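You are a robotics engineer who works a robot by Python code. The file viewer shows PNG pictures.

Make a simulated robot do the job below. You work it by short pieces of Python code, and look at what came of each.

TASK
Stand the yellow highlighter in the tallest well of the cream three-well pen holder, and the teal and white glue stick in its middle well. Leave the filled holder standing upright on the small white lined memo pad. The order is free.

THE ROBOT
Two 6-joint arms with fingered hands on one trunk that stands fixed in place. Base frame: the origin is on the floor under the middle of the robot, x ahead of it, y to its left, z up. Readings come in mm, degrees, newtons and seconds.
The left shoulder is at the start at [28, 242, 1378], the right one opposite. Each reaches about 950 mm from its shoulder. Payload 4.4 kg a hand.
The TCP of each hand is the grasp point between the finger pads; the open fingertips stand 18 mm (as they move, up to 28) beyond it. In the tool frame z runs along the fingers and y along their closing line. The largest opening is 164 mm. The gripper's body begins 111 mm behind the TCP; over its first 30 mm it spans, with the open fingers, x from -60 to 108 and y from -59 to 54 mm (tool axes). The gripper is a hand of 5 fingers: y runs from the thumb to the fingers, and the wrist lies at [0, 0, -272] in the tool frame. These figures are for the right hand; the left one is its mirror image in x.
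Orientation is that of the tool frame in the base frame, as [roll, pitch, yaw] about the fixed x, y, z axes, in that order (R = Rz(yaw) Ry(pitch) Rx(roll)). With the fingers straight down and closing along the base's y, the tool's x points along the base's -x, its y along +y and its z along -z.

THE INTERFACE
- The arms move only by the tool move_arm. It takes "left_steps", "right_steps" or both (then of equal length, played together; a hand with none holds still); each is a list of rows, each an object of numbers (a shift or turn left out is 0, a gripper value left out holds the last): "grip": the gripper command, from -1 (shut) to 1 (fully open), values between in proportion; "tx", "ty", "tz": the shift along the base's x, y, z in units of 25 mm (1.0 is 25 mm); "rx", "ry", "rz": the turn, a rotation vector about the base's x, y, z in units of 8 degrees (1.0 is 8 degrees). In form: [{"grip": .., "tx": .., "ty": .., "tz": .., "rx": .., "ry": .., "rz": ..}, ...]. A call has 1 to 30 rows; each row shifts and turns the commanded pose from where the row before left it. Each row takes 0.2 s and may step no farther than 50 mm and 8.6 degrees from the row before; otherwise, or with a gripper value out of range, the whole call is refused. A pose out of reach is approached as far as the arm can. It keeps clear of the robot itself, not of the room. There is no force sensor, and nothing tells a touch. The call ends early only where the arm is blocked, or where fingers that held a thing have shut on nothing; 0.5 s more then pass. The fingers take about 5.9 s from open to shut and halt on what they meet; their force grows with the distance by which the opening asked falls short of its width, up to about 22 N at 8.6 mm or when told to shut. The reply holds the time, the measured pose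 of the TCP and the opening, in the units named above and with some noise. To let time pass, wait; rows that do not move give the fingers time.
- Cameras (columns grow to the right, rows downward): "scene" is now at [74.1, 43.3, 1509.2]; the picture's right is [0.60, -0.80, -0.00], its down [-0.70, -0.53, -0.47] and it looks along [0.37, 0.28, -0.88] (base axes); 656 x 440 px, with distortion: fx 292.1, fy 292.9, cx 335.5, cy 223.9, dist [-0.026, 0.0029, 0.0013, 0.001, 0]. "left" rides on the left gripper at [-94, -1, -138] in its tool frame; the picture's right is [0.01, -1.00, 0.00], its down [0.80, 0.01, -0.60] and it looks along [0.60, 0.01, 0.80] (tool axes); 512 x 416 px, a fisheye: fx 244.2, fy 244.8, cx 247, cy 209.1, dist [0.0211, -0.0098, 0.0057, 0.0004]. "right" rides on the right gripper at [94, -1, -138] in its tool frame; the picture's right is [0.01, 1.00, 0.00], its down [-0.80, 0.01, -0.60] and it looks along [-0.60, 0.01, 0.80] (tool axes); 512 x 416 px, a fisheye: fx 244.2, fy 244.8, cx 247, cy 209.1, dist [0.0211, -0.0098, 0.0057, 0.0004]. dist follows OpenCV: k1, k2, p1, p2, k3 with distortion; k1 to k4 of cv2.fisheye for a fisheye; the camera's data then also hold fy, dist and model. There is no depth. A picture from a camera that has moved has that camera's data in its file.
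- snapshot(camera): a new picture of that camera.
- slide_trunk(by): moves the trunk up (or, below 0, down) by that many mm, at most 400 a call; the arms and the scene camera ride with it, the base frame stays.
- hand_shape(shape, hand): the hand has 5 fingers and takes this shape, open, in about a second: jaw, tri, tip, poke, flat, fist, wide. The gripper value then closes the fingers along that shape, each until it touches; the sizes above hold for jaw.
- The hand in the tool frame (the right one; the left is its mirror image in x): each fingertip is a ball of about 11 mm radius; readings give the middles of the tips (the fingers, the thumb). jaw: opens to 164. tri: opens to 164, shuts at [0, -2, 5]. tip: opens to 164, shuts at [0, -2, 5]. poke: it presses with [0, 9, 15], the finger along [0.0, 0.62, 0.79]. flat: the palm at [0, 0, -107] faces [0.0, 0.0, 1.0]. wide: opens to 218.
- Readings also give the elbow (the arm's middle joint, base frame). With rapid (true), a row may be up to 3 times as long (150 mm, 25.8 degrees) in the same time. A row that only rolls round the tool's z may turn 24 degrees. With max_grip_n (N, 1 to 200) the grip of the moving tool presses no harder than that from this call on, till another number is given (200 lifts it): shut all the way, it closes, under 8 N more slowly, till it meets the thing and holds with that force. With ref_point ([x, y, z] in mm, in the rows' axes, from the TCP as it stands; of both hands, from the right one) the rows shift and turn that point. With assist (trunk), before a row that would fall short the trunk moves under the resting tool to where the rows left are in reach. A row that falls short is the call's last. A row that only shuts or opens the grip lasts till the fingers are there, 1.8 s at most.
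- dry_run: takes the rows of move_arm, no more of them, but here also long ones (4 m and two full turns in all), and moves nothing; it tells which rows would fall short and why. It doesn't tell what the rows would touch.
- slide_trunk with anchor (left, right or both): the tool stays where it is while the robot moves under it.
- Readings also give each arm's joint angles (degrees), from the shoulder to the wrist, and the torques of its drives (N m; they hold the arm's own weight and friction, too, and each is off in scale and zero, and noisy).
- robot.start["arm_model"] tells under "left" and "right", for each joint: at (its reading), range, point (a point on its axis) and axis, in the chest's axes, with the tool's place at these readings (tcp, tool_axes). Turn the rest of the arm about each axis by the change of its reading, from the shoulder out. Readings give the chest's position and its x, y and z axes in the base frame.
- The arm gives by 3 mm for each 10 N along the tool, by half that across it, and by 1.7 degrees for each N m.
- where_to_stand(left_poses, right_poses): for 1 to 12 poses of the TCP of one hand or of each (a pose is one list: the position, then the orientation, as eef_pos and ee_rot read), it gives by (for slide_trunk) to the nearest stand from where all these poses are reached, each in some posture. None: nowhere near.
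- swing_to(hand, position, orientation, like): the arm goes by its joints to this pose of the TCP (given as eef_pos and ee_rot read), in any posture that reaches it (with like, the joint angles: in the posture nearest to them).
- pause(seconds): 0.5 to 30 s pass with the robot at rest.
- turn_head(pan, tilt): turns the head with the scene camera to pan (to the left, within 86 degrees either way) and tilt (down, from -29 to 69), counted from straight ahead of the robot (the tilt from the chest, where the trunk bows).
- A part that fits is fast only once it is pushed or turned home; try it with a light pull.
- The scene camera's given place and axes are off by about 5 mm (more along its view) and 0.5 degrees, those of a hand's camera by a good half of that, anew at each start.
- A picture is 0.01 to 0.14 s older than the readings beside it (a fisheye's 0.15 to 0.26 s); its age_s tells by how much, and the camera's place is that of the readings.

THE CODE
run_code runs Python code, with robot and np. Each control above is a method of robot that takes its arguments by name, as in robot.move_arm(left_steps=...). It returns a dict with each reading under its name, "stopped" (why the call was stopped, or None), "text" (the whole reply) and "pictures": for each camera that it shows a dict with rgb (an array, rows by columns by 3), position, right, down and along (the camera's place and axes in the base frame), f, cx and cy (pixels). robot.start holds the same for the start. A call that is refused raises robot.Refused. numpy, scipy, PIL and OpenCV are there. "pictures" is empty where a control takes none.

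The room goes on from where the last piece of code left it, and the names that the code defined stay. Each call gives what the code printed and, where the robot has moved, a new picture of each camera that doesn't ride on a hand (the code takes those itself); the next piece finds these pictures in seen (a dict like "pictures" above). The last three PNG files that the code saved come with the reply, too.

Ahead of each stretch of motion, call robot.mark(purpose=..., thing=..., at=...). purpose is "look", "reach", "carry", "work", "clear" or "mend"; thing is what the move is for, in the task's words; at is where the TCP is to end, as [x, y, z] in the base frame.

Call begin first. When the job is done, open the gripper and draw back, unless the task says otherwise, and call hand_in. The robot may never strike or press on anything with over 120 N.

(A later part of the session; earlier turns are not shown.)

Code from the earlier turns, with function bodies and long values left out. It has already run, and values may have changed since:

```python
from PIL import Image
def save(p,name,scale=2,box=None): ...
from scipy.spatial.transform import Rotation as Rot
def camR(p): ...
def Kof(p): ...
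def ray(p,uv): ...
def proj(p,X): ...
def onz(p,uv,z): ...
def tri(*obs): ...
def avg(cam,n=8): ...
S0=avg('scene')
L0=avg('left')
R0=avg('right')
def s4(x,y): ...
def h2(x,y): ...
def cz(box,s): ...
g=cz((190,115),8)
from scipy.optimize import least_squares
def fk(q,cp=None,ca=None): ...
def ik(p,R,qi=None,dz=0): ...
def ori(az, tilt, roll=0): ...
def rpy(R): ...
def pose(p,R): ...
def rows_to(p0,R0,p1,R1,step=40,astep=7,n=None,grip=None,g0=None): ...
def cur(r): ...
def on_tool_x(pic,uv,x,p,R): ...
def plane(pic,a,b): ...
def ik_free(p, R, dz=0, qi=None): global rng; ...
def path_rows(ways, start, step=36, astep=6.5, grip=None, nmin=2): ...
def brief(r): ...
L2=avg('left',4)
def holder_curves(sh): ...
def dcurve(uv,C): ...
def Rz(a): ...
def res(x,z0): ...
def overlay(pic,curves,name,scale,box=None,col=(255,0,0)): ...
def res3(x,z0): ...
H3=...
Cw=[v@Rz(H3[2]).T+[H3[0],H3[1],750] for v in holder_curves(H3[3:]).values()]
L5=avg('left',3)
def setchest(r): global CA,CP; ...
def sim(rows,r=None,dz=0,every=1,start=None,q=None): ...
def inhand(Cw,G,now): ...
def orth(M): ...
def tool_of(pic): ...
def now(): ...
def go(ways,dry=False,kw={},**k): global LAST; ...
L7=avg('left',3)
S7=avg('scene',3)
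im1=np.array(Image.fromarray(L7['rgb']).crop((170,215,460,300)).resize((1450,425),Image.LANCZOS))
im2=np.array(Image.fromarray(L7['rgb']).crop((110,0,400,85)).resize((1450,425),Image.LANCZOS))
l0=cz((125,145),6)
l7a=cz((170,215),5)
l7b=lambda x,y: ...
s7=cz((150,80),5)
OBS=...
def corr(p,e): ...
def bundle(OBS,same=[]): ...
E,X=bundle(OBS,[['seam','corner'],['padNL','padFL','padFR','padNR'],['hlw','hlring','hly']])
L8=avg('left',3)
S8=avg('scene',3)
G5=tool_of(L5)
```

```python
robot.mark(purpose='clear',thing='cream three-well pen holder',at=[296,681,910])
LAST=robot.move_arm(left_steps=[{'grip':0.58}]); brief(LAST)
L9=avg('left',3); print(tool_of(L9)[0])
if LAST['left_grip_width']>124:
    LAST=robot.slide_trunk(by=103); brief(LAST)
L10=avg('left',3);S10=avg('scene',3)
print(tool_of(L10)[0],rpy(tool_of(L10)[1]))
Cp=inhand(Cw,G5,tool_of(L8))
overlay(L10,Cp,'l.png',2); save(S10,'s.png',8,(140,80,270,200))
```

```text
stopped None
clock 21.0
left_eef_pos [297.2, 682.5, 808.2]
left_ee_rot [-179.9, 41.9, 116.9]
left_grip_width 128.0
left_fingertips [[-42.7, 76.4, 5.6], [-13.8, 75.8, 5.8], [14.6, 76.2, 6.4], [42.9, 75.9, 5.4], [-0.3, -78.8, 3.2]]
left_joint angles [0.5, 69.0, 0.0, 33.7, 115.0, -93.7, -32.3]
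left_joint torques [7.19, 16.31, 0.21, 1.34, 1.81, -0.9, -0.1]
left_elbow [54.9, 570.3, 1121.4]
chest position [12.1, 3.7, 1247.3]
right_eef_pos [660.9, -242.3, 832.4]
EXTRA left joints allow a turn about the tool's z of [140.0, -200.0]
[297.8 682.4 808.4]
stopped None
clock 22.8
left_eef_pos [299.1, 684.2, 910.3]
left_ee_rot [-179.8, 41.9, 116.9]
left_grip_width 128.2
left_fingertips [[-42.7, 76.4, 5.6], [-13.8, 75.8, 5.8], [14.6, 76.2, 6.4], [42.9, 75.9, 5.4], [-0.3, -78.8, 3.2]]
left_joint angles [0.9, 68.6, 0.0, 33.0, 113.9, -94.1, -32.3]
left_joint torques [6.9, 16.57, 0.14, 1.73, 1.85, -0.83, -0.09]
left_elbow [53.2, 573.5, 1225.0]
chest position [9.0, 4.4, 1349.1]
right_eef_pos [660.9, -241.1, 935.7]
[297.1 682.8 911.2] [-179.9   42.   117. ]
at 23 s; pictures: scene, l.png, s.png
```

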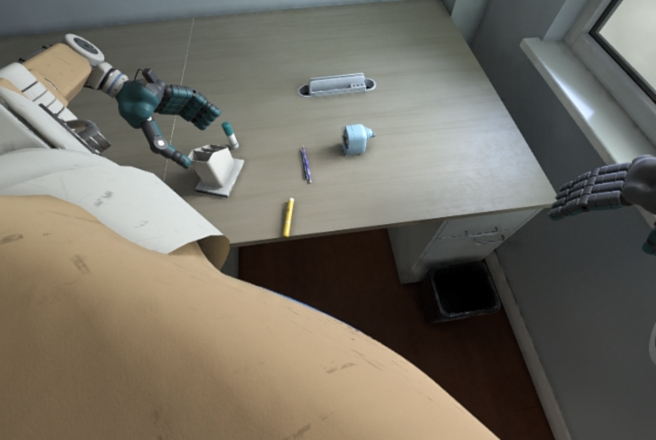

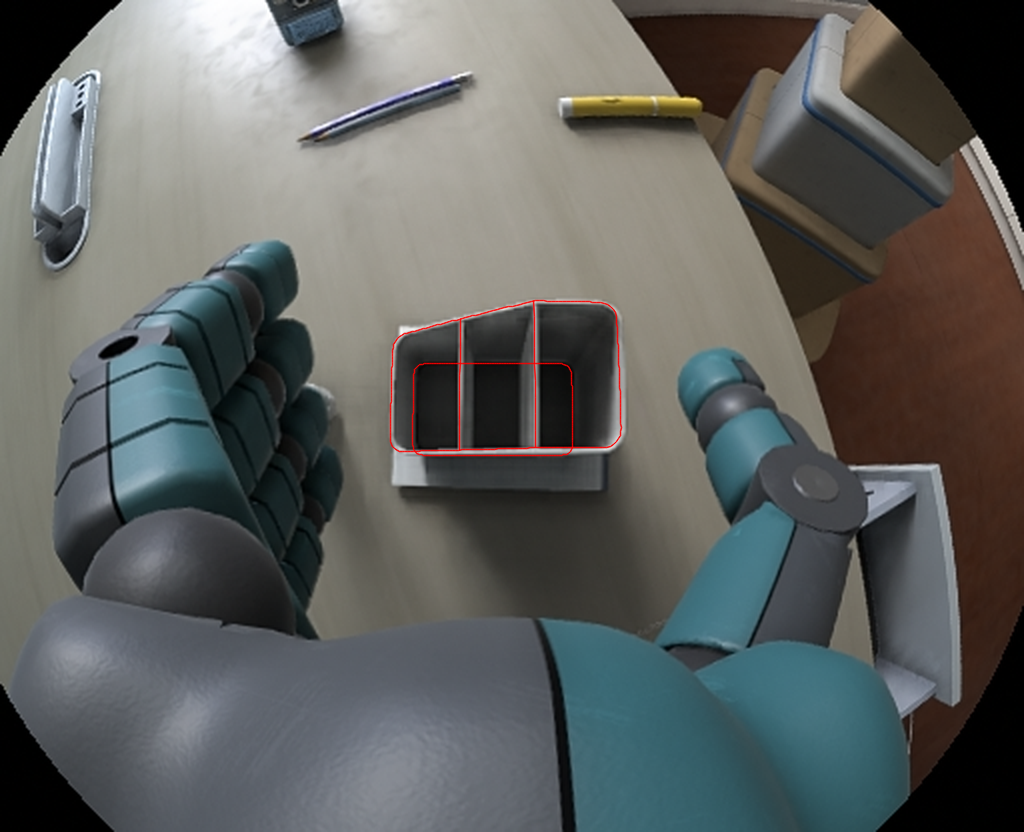

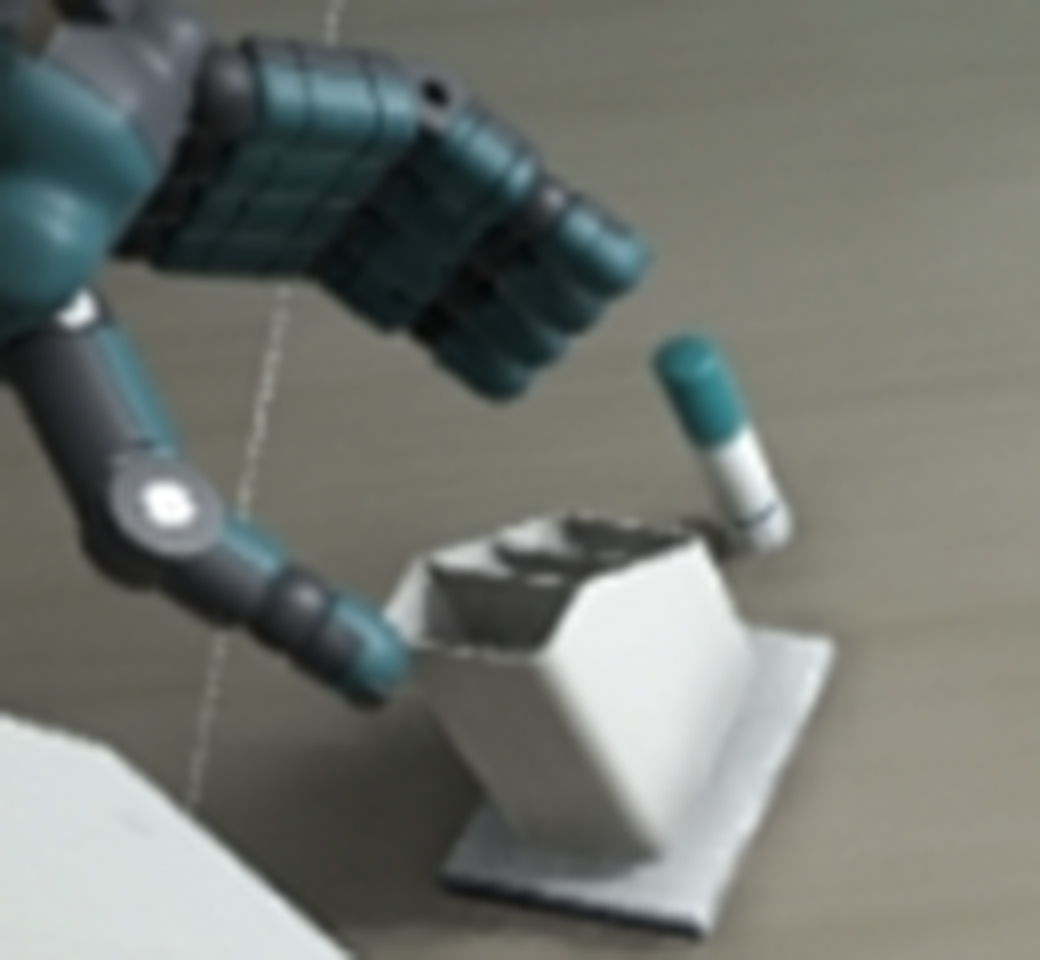

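```python
ES=E[6:12];EL=E[:6]
s8=cz((140,80),8)
print(onz(corr(S10,ES),s8(765,525),749.5),[onz(corr(S10,ES),s8(684,360),z) for z in (835,840,845)])
W=[([345,702,922],ori(-63,24)),([411,730,892],ori(-63,0))]
sim(path_rows(W+[([411,730,836],ori(-63,0))],now(),step=22,astep=5),every=3)
robot.mark(purpose='reach',thing='teal and white glue stick',at=[411,730,838])
go(W,step=18,astep=4.5,grip=-0.25)
L11=avg('left',3);S11=avg('scene',3)
print(tool_of(L11)[0],rpy(tool_of(L11)[1]))
overlay(L11,Cp,'l.png',2); save(S11,'s.png',8,(140,80,270,200))
```

```text
[413.2 726.3 749.5] [array([413.3, 735. , 835. ]), array([410.6, 729.7, 840. ]), array([408. , 724.4, 845. ])]
0 [305.6 686.8 913.4] [  4.8  68.3   0.   31.3 108.7 -94.  -31.1] 0.0 elbow [  70.5  571.  1221.6]
3 [345.4 702.8 921.1] [  4.5  70.6   0.   46.6  96.6 -86.2 -15.8] 0.0 elbow [  68.4  576.2 1234.8]
6 [395.8 724.1 908.9] [ 17.2  64.8   0.   45.3  70.7 -86.9  -8.5] 0.0 elbow [ 125.5  557.5 1218.5]
9 [413.  731.4 873.5] [ 22.2  58.6   0.   42.8  54.1 -84.4  -5.8] 0.0 elbow [ 156.   535.7 1196.3]
11 [413.  731.4 835.1] [ 25.4  55.2   0.   34.   50.9 -79.4 -10. ] 0.0 elbow [ 175.4  521.4 1187.3]
stopped None
clock 25.5
left_eef_pos [410.9, 728.4, 891.7]
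left_ee_rot [-179.9, 0.0, 116.9]
left_grip_width 60.9
left_fingertips [[-43.3, 41.1, 7.2], [-13.3, 40.8, 6.7], [13.9, 41.4, 7.1], [43.4, 42.3, 6.7], [0.2, -44.3, 2.6]]
left_joint angles [17.4, 61.8, 0.0, 51.2, 58.7, -86.6, -1.5]
left_joint torques [14.15, 15.12, -0.37, 4.67, -0.05, 0.16, -0.02]
left_elbow [132.7, 546.6, 1203.5]
chest position [11.0, 4.8, 1350.3]
right_eef_pos [660.7, -241.2, 936.2]
EXTRA left joints allow a turn about the tool's z of [170.0, -170.0]
[410.3 728.5 891.5] [-180.     0.1  116.9]
at 25 s; pictures: scene, l.png, s.png
```

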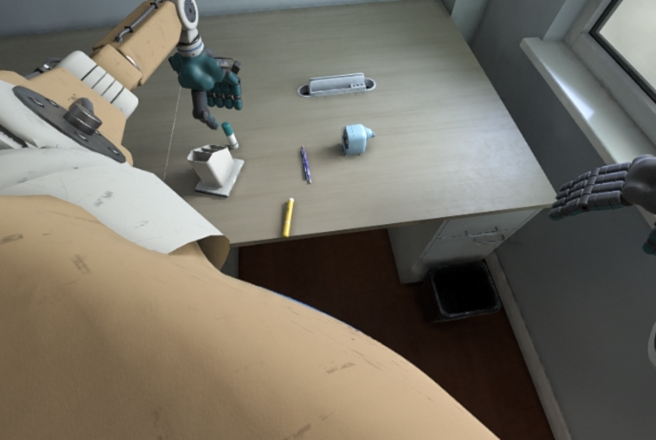

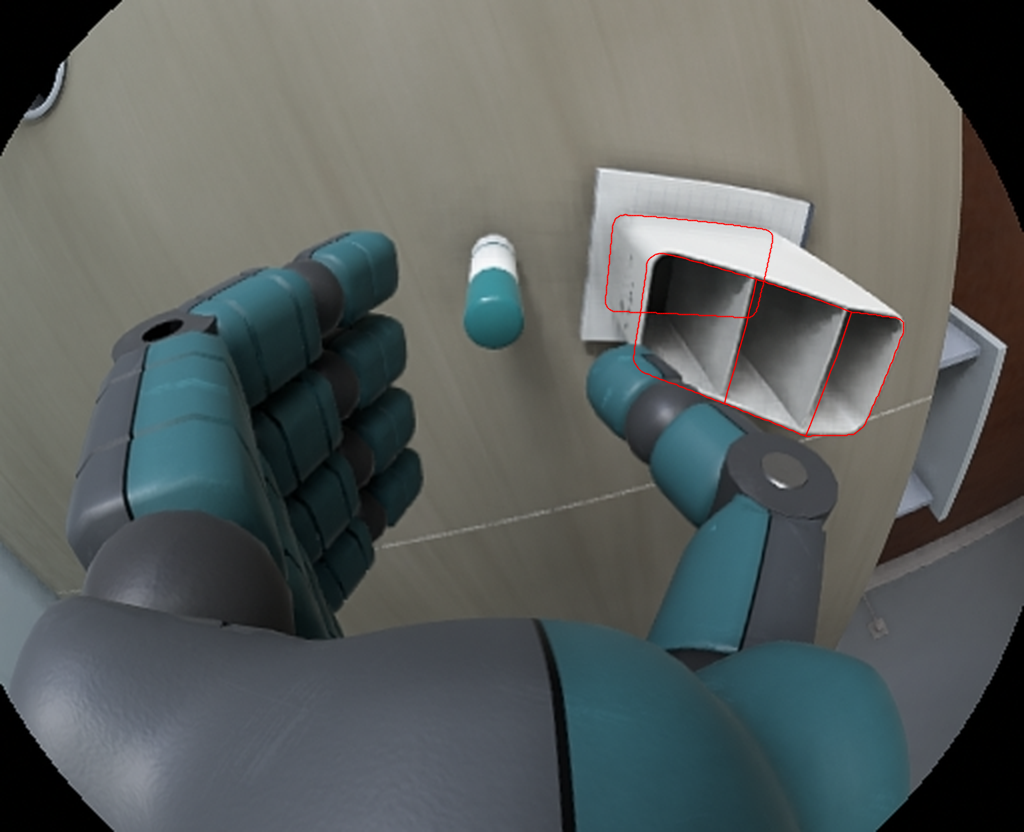

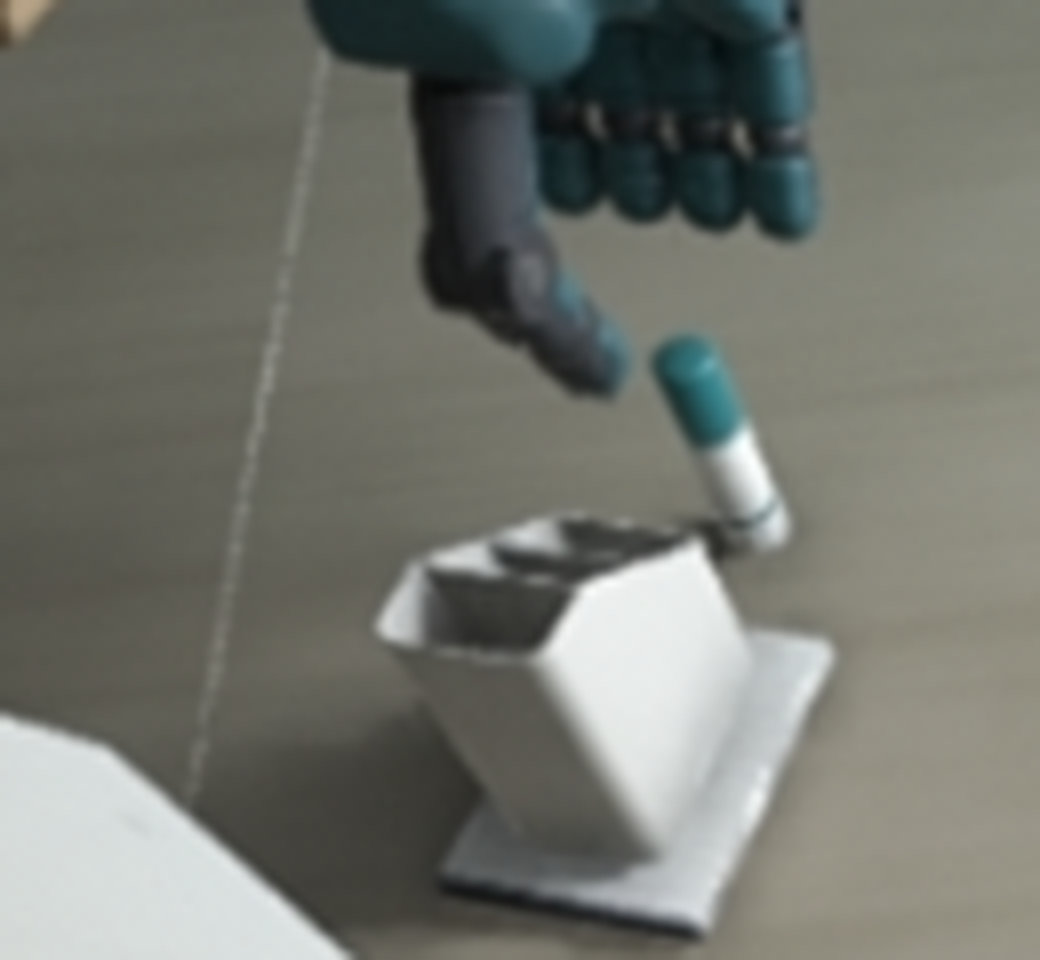

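```python
save(L11,'l.png',6,(220,75,475,225))
save(L10,'l0.png',8,(185,140,325,255))
p,R=tool_of(L11)
def ball(c,r,pic):
    d=c-pic['position'];d/=np.linalg.norm(d);u=np.cross(d,[0.3,0.2,1]);u/=np.linalg.norm(u);v=np.cross(d,u);t=np.linspace(0,2*np.pi,40)
    return c+r*(np.outer(np.cos(t),u)+np.outer(np.sin(t),v))
overlay(L11,[ball(p+R@np.array(t),11,L11) for t in LAST['left_fingertips']],'l1.png',6,(150,100,350,270))
```

```text
at 25 s; pictures: l.png, l0.png, l1.png
```

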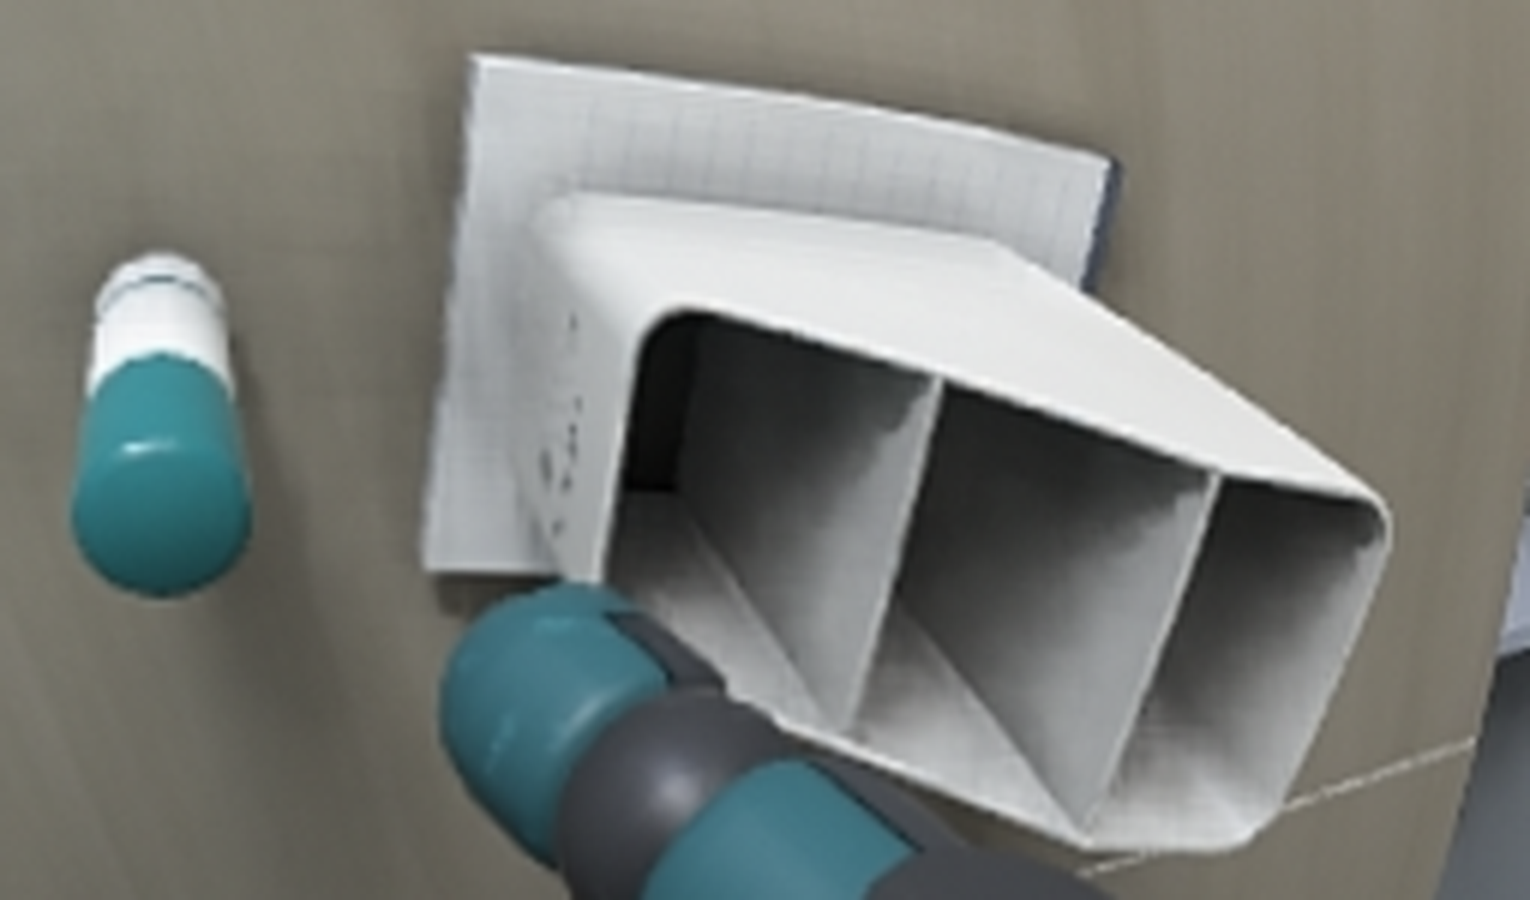

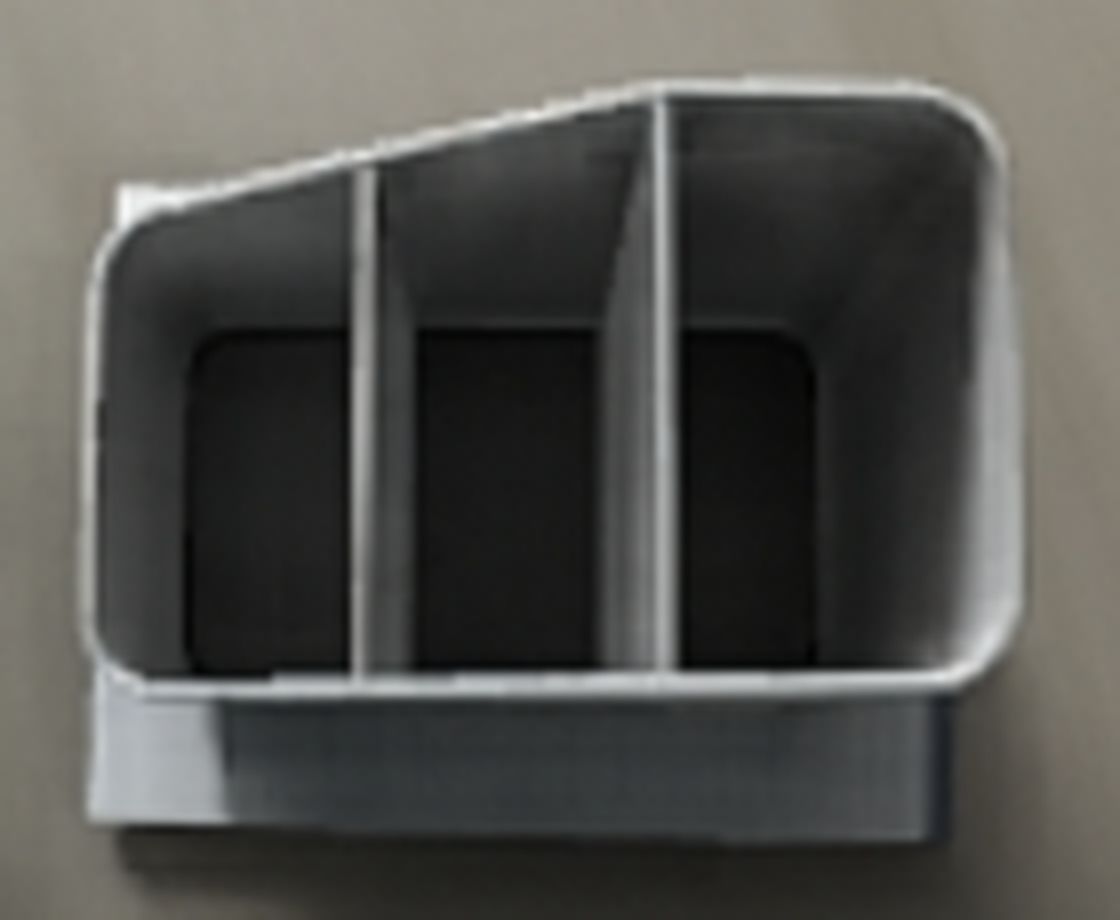

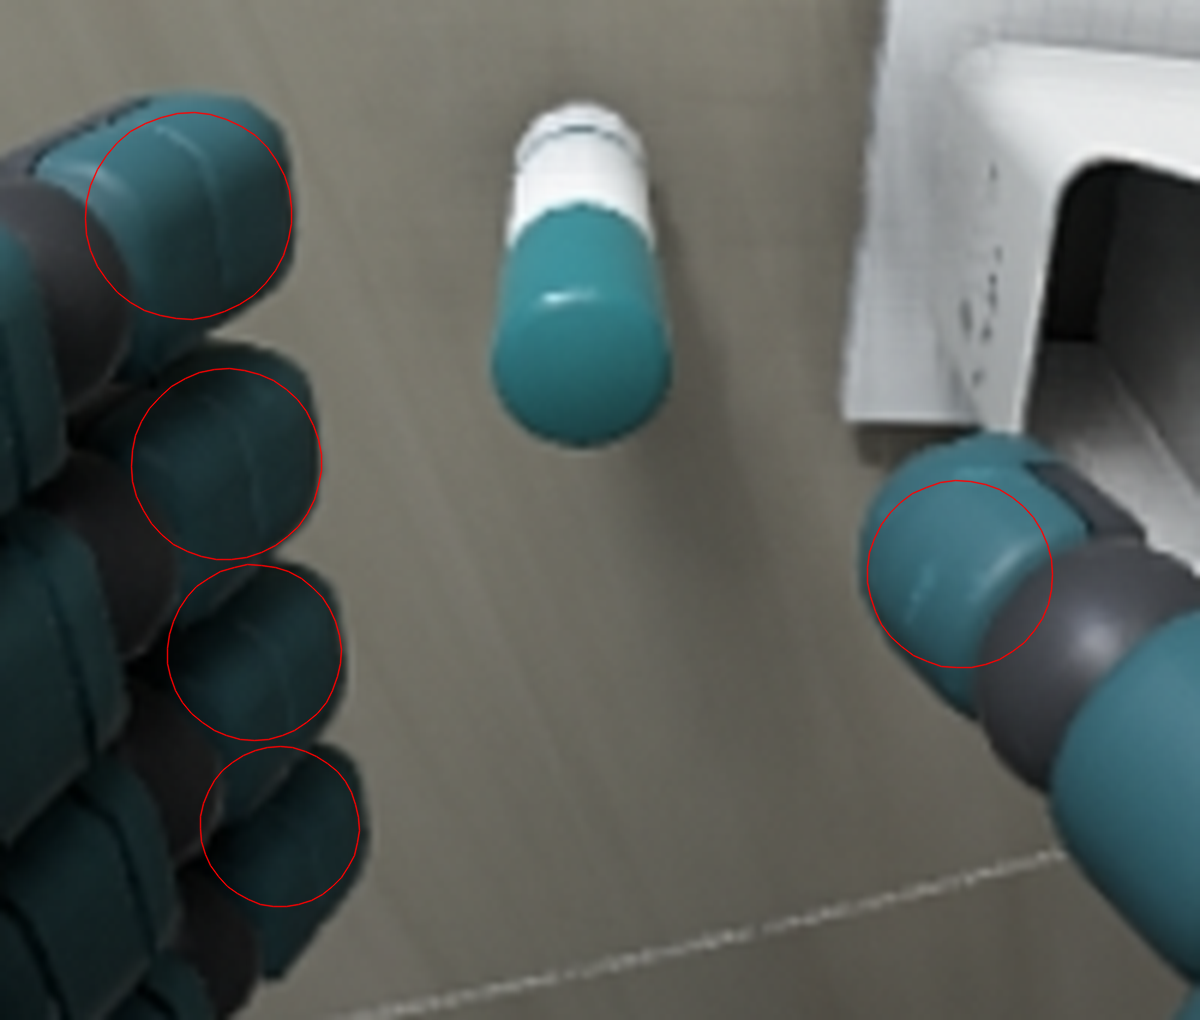

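```python
a11=cz((220,75),6); a10=cz((185,140),8)
OBS['padFR']+=[(L11,'L',a11(474,55)),(L10,'L',a10(119,186))]
OBS['padFL']+=[(L11,'L',a11(428,571)),(L10,'L',a10(88,823))]
OBS['padNR']+=[(L11,'L',a11(1110,159))]
OBS['padNL']+=[(L10,'L',a10(925,838))]
OBS['seam']+=[(L11,'L',a11(1476,740))]
OBS['d1a']=[(L11,'L',a11(1216,470)),(L10,'L',a10(660,90))]
OBS['d1b']=[(L11,'L',a11(1083,842)),(L10,'L',a10(663,683))]
OBS['d2a']=[(L11,'L',a11(938,374)),(L10,'L',a10(367,160))]
OBS['d2b']=[(L11,'L',a11(843,742)),(L10,'L',a10(358,686))]
OBS['gtop']=[(L11,'L',a11(161,512)),(S11,'S',s8(684,362)),(S8,'S',s8(578,146)),(S7,'S',s7(311,90))]
OBS['gbase']=[(L11,'L',a11(160,313)),(S11,'S',s8(764,524)),(S8,'S',s8(670,340))]
OBS['hlw']+=[(L10,'L',h2(561,108))];OBS['hly']+=[(L10,'L',h2(701,108))];OBS['tip1']+=[(L10,'L',h2(299,141))]
E,X=bundle(OBS,[['seam','corner','gbase'],['padNL','padFL','padFR','padNR'],['hlw','hlring','hly'],['d1a','d1b'],['d2a','d2b']])
EL=E[:6];ES=E[6:12]
print('glue dia',178/6/244.2*np.linalg.norm(X['gtop']-corr(L11,EL)['position']),128/6/244.2*np.linalg.norm(X['gbase']-corr(L11,EL)['position']))
```

```text
seam [  5.8 629.9 751.9] sd [2.2 1.4 1.4] raw [  8.4 629.7 753.4]
tip1 [549.4 548.  753.4] sd [0.9 1.  1.5] raw [551.5 543.  753.5]
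pend [446.2 427.8 752.9] sd [0.9 1.2 1.4] raw [447.1 425.7 754.9]
hlw [363.8 433.6 759.1] sd [0.9 1.2 0.9] raw [364.  430.6 759.2]
hlring [296.8 387.2 759.2] sd [1.  1.4 1. ] raw [297.  385.6 760.8]
hly [261.3 363.4 759.3] sd [1.  1.4 0.9] raw [261.7 362.6 762. ]
padNL [215.5 691.  756.9] sd [1.1 0.9 1. ] raw [216.5 689.6 757.7]
padFL [338.7 749.9 756.8] sd [1.  0.8 1. ] raw [339.2 746.4 759.7]
padFR [386.3 654.  756.7] sd [0.9 0.8 1. ] raw [387.  651.5 755.9]
padNR [261.1 595.6 756.7] sd [1.2 1.  1. ] raw [262.1 594.4 754.7]
corner [ 847.6 -210.5  751.9] sd [1.9 2.3 1.4] raw [ 845.9 -207.6  754.1]
d1a [302.  639.5 878.2] sd [1.  0.9 0.8] raw [301.7 635.7 878.3]
d1b [274.3 694.5 878.2] sd [1.1 0.9 0.8] raw [274.2 691.1 878.4]
d2a [330.9 654.  852.9] sd [1.  0.9 0.8] raw [331.  650.2 853.5]
d2b [303.5 708.8 852.9] sd [1.1 0.9 0.9] raw [303.7 705.3 853.2]
gtop [412.1 729.4 840.2] sd [1.1 1.2 1.9] raw [411.4 726.  841.2]
gbase [413.5 727.6 751.9] sd [1.1 1.  1.4] raw [413.2 723.1 754.5]
[-2.18, 3.75, 2.06, 0.14, 0.17, -0.38, -2.37, 1.81, -4.88, 0.01, 0.13, 0.17, -0.47, 0.56, 0.03, -0.07, -0.06, 0.01] 0.7925281312158289
glue dia 25.4996878173553 25.475289509630425
at 25 s; pictures: none, as the robot has not moved
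```

```python
EF=np.array([-0.4,2.8,1.5,0.1,0.1,-0.35])
gt=onz(corr(L11,EF),a11(161,512),840); gb=onz(corr(L11,EF),a11(160,313),751); print(gt,gb)
tg=np.r_[(0.6*gt+0.4*gb)[:2],835.5]; print(tg)
robot.mark(purpose='reach',thing='teal and white glue stick',at=tg.tolist())
go([(tg,ori(-63.3,0))],step=16,grip=-0.42)
L12=avg('left',3);S12=avg('scene',3)
p,R=tool_of(L12);print(p,rpy(R))
def circ(c,r): t=np.linspace(0,2*np.pi,40);return np.array(c)+r*np.c_[np.cos(t),np.sin(t),0*t]
overlay(corr(L12,EF),[circ([p[0],p[1],840],12.7),circ([p[0],p[1],751],12.7)],'l.png',6,(160,70,340,260)); save(S12,'s.png',8,(160,70,290,190))
```

```text
[411.1 727.9 840. ] [412.2 726.6 751. ]
[411.6 727.4 835.5]
stopped None
clock 27.6
left_eef_pos [412.1, 726.2, 837.2]
left_ee_rot [-180.0, 0.1, 116.9]
left_grip_width 48.8
left_fingertips [[-43.5, 35.5, 5.9], [-14.3, 34.9, 6.7], [13.6, 35.1, 6.0], [43.6, 35.0, 6.5], [0.0, -37.4, 3.4]]
left_joint angles [19.6, 56.7, 0.0, 43.1, 54.5, -80.7, -5.8]
left_joint torques [15.05, 15.02, -0.02, 4.7, 0.06, 0.3, -0.1]
left_elbow [148.4, 527.9, 1186.2]
chest position [10.9, 4.7, 1350.3]
right_eef_pos [660.8, -241.3, 936.2]
EXTRA left joints allow a turn about the tool's z of [160.0, -180.0]
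[411.6 725.8 836.2] [179.8   0.1 116.8]
at 28 s; pictures: scene, l.png, s.png
```

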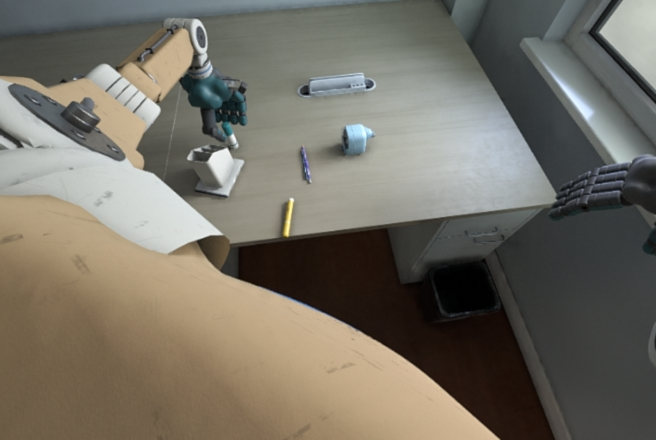

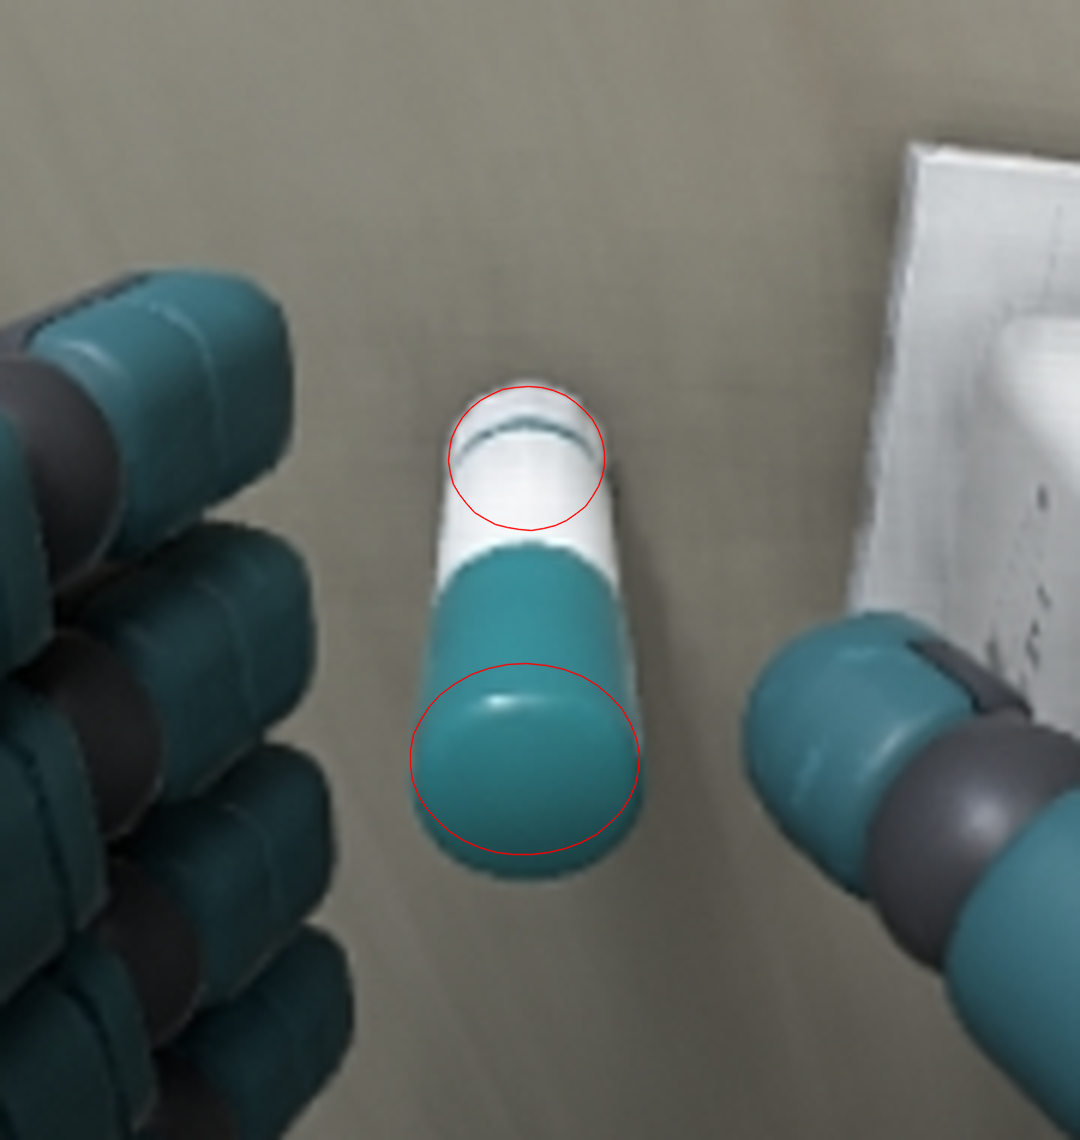

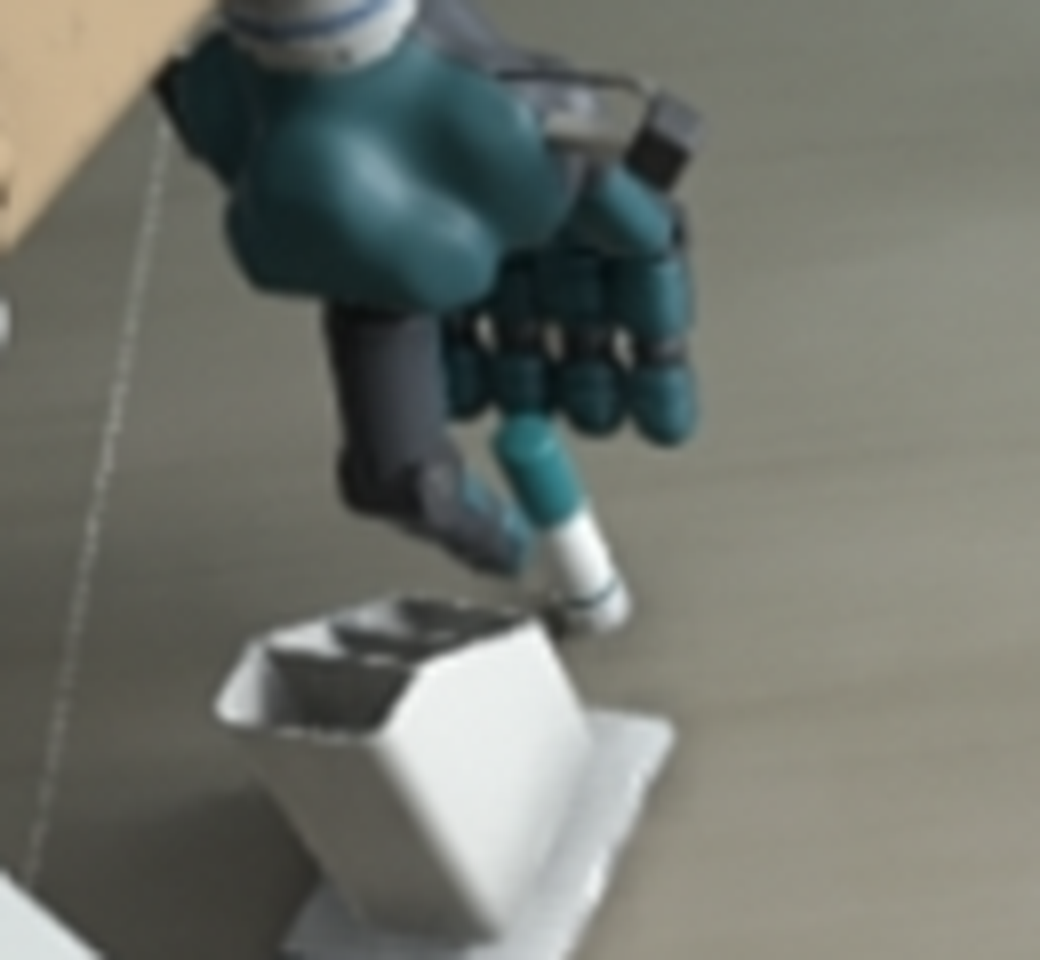

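```python
LAST=robot.move_arm(left_steps=[{'grip':-1},{'grip':-1},{'grip':-1}],max_grip_n=12); brief(LAST)
L13=avg('left',3);S13=avg('scene',3)
p,R=tool_of(L13);print(p,rpy(R))
overlay(corr(L13,EF),[circ([p[0],p[1],840],12.7),circ([p[0],p[1],751],12.7)],'l.png',6,(160,70,340,260)); save(S13,'s.png',8,(160,70,290,190))
```

```text
stopped None
clock 32.0
left_eef_pos [412.4, 726.3, 837.3]
left_ee_rot [179.9, 0.1, 116.9]
left_grip_width 14.6
left_fingertips [[-42.5, 13.2, 6.8], [-14.3, 13.3, 7.2], [14.1, 12.9, 6.9], [42.9, 12.7, 7.8], [-0.4, -27.4, 2.9]]
left_joint angles [19.7, 56.7, 0.0, 42.9, 54.5, -80.6, -5.9]
left_joint torques [14.6, 14.89, 0.13, 4.63, -0.08, 0.08, -0.05]
left_elbow [148.4, 527.9, 1186.2]
chest position [10.9, 4.7, 1350.3]
right_eef_pos [660.8, -241.2, 936.2]
EXTRA left joints allow a turn about the tool's z of [160.0, -180.0]
[411.9 725.9 836.4] [179.8   0.2 116.8]
at 32 s; pictures: scene, l.png, s.png
```

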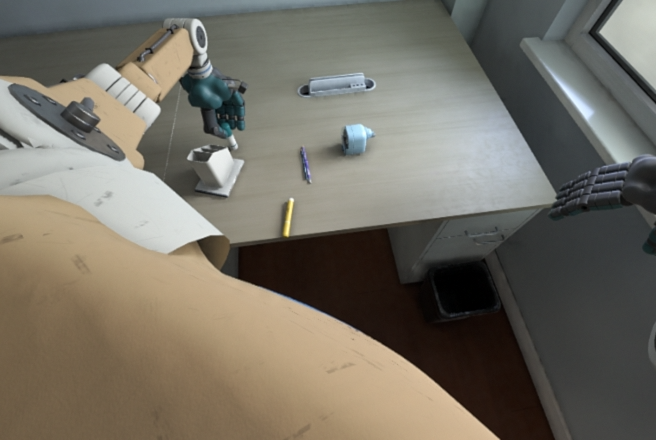

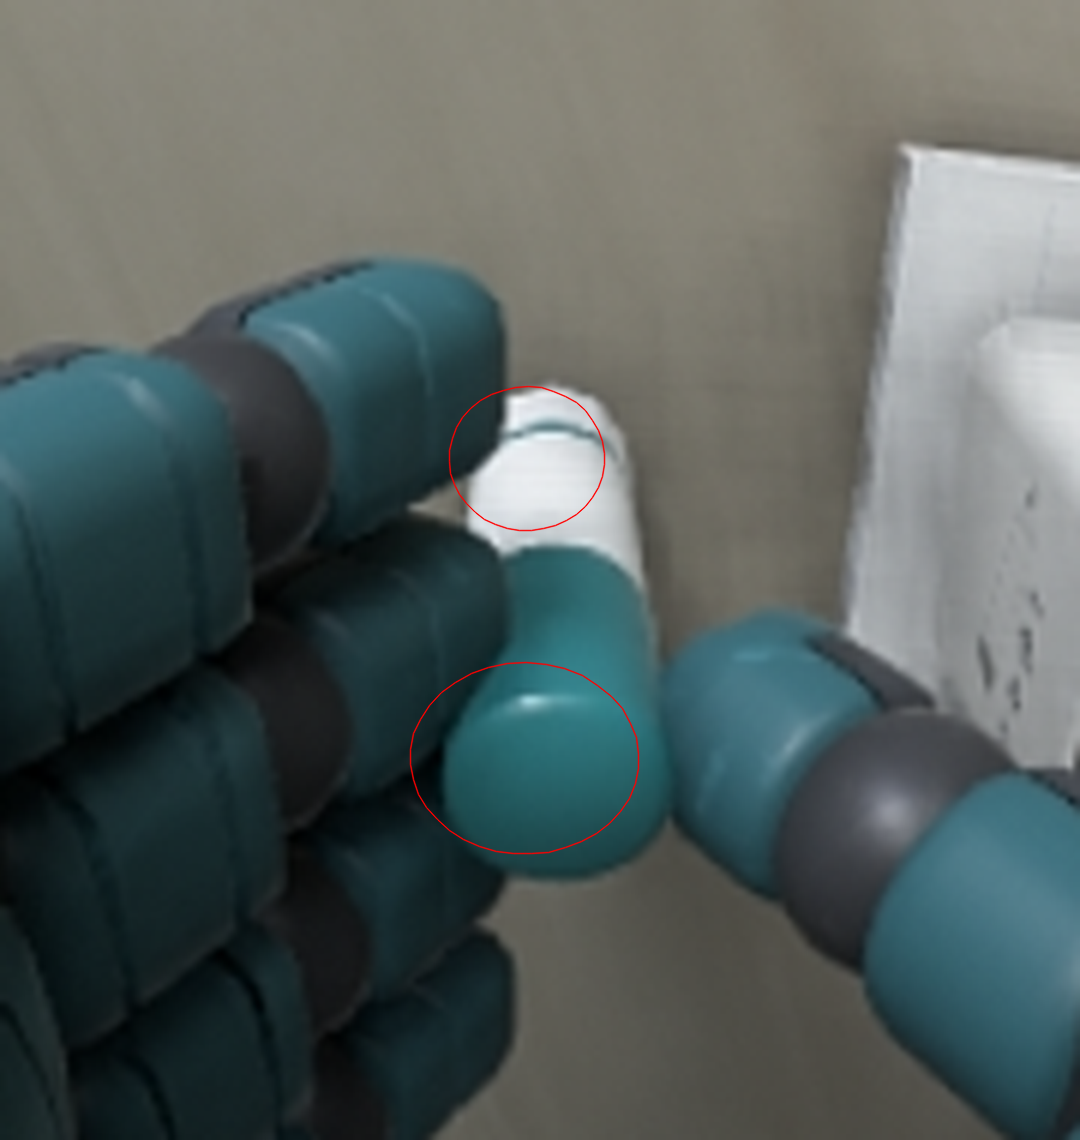

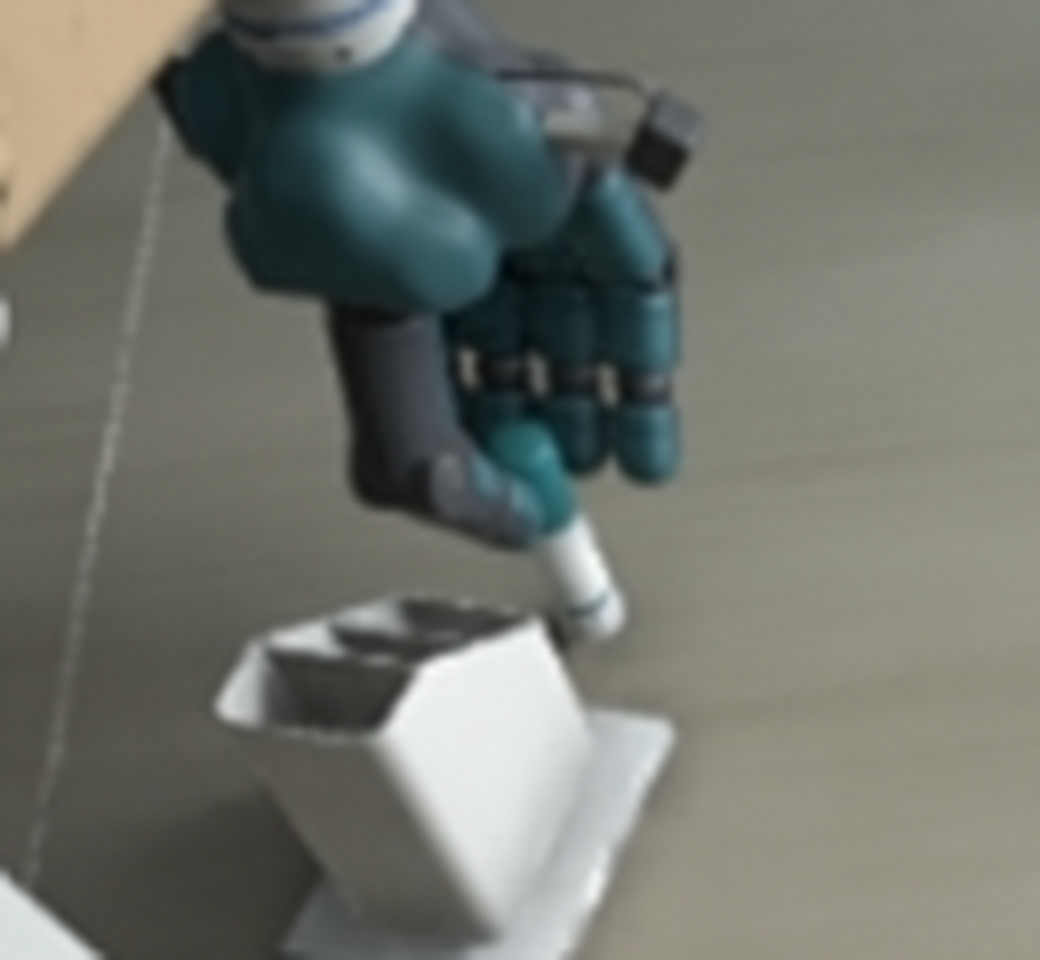

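```python
wc=np.mean([onz(corr(L10,EF),a10(*u),z) for u,z in [((660,90),878.5),((663,683),878.5),((367,160),853),((358,686),853)]],0);print(wc)
Rg=ori(-63.3,0); tg=np.r_[(wc+3.8*Rg[:,1])[:2],974]; print(tg)
W=[([406,723,900],Rg),([366,705,962],Rg),(tg,Rg)]
sim(path_rows(W,now(),step=24),every=3); go(W,dry=True,step=24)
robot.mark(purpose='carry',thing='teal and white glue stick',at=[float(tg[0]),float(tg[1]),893])
go(W,step=24)
L14=avg('left',3);S14=avg('scene',3)
p,R=tool_of(L14);print(p,rpy(R))
save(L14,'l.png',6,(160,70,340,260)); save(S14,'s.png',8,(130,70,260,200))
```

```text
[301.7 673.  865.8]
[305.1 674.7 974. ]
0 [412.2 726.2 849.6] [ 21.5  56.7   0.   41.6  53.4 -81.7  -6.3] 0.0 elbow [ 157.2  530.2 1186.7]
3 [401.6 721.1 917.5] [ 15.1  64.1   0.   56.5  61.1 -88.7   1.4] 0.0 elbow [ 119.4  557.  1212.4]
6 [358.7 701.7 965.9] [  0.4  76.1   0.   74.2  76.4 -86.5  11.6] 0.0 elbow [  53.4  587.2 1265.7]
9 [305.6 675.  974.9] [-21.7  92.1   0.   88.2  93.9 -69.4  18.2] 0.0 elbow [   8.4  598.5 1360.5]
10 every row is in reach
left fingertips at the last pose, as now bent (base frame): [[337.0, 643.0, 968.0], [324.0, 669.0, 968.0], [311.0, 694.0, 968.0], [298.0, 720.0, 968.0], [282.0, 663.0, 972.0]]
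stopped None
clock 35.1
left_eef_pos [306.1, 674.0, 974.9]
left_ee_rot [-179.7, -0.2, 117.0]
left_grip_width 14.5
left_fingertips [[-42.5, 13.2, 6.8], [-14.3, 13.3, 7.2], [14.1, 12.9, 6.9], [42.9, 12.7, 7.8], [-0.4, -27.4, 2.9]]
left_joint angles [-25.7, 95.9, 0.0, 89.6, 97.6, -65.2, 18.5]
left_joint torques [7.82, 12.37, -0.15, -1.89, 0.11, 0.21, -0.1]
left_elbow [8.9, 598.4, 1384.5]
chest position [9.6, 3.9, 1349.0]
right_eef_pos [660.7, -241.3, 936.1]
EXTRA left joints allow a turn about the tool's z of [190.0, -150.0]
[305.4 673.5 974.2] [-179.9   -0.2  116.9]
at 35 s; pictures: scene, l.png, s.png
```

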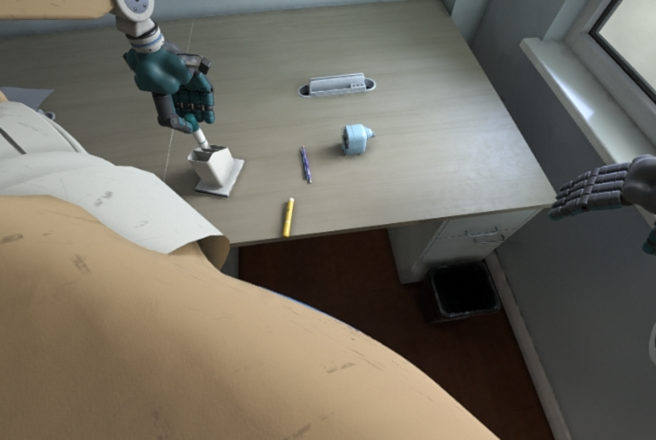

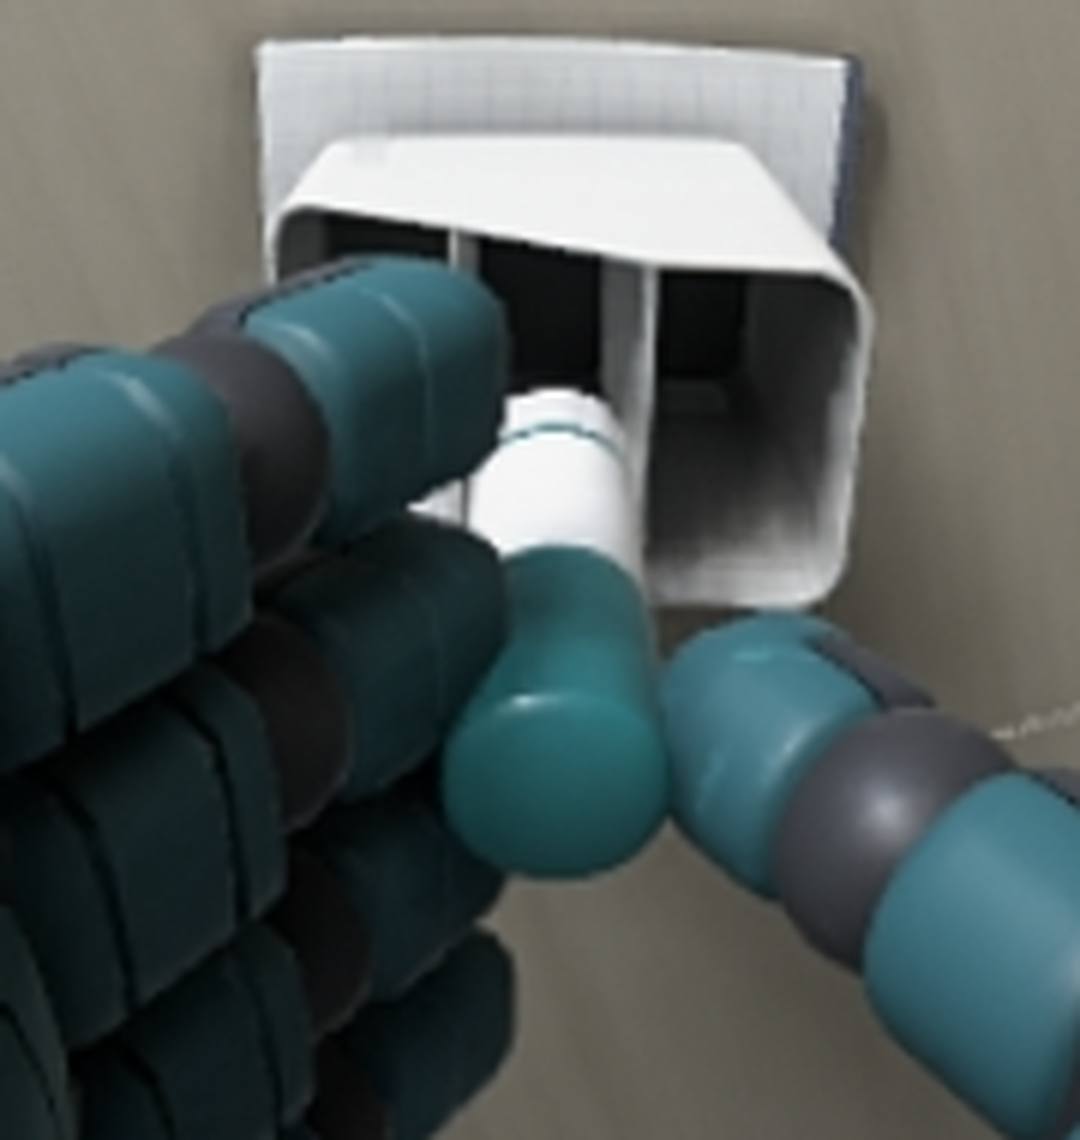

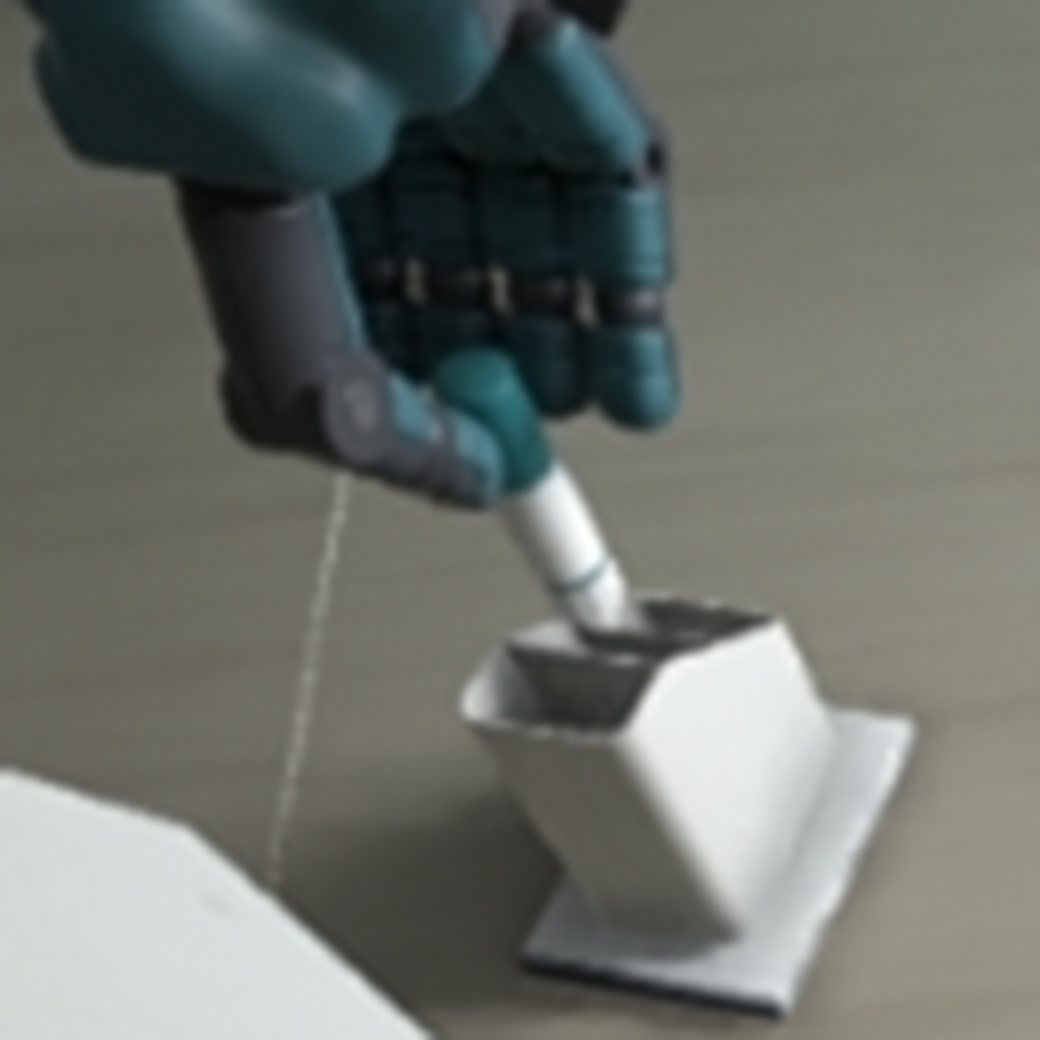

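```python
c14=cz((160,70),6); Lc=corr(L14,EF)
def T(pic,uv,z): 
    p,R=tool_of(pic); return R.T@(onz(corr(pic,EF),uv,z)-p)
print('d1',T(L14,c14(651,268),878.5),T(L14,c14(645,450),878.5))
print('d2',T(L14,c14(455,232),853),T(L14,c14(455,500),853))
print('glue bottom',T(L14,c14(551,460),889),T(L14,c14(627,460),889),'top',T(L14,c14(556,783),981))
print('tall wall',T(L14,c14(862,380),878.5),'far rim',T(L14,c14(730,603),878.5))
```

```text
d1 [-29.5 -20.5  95.6] [  2.6 -20.5  95.7]
d2 [-29.5  12.1 121.1] [ 23.1  13.5 121.2]
glue bottom [ 0.3 -4.3 85.2] [  0.2 -16.7  85.2] top [ 0.6 -3.5 -6.8]
tall wall [-11.  -56.9  95.7] far rim [ 32.1 -36.9  95.8]
at 35 s; pictures: none, as the robot has not moved
```

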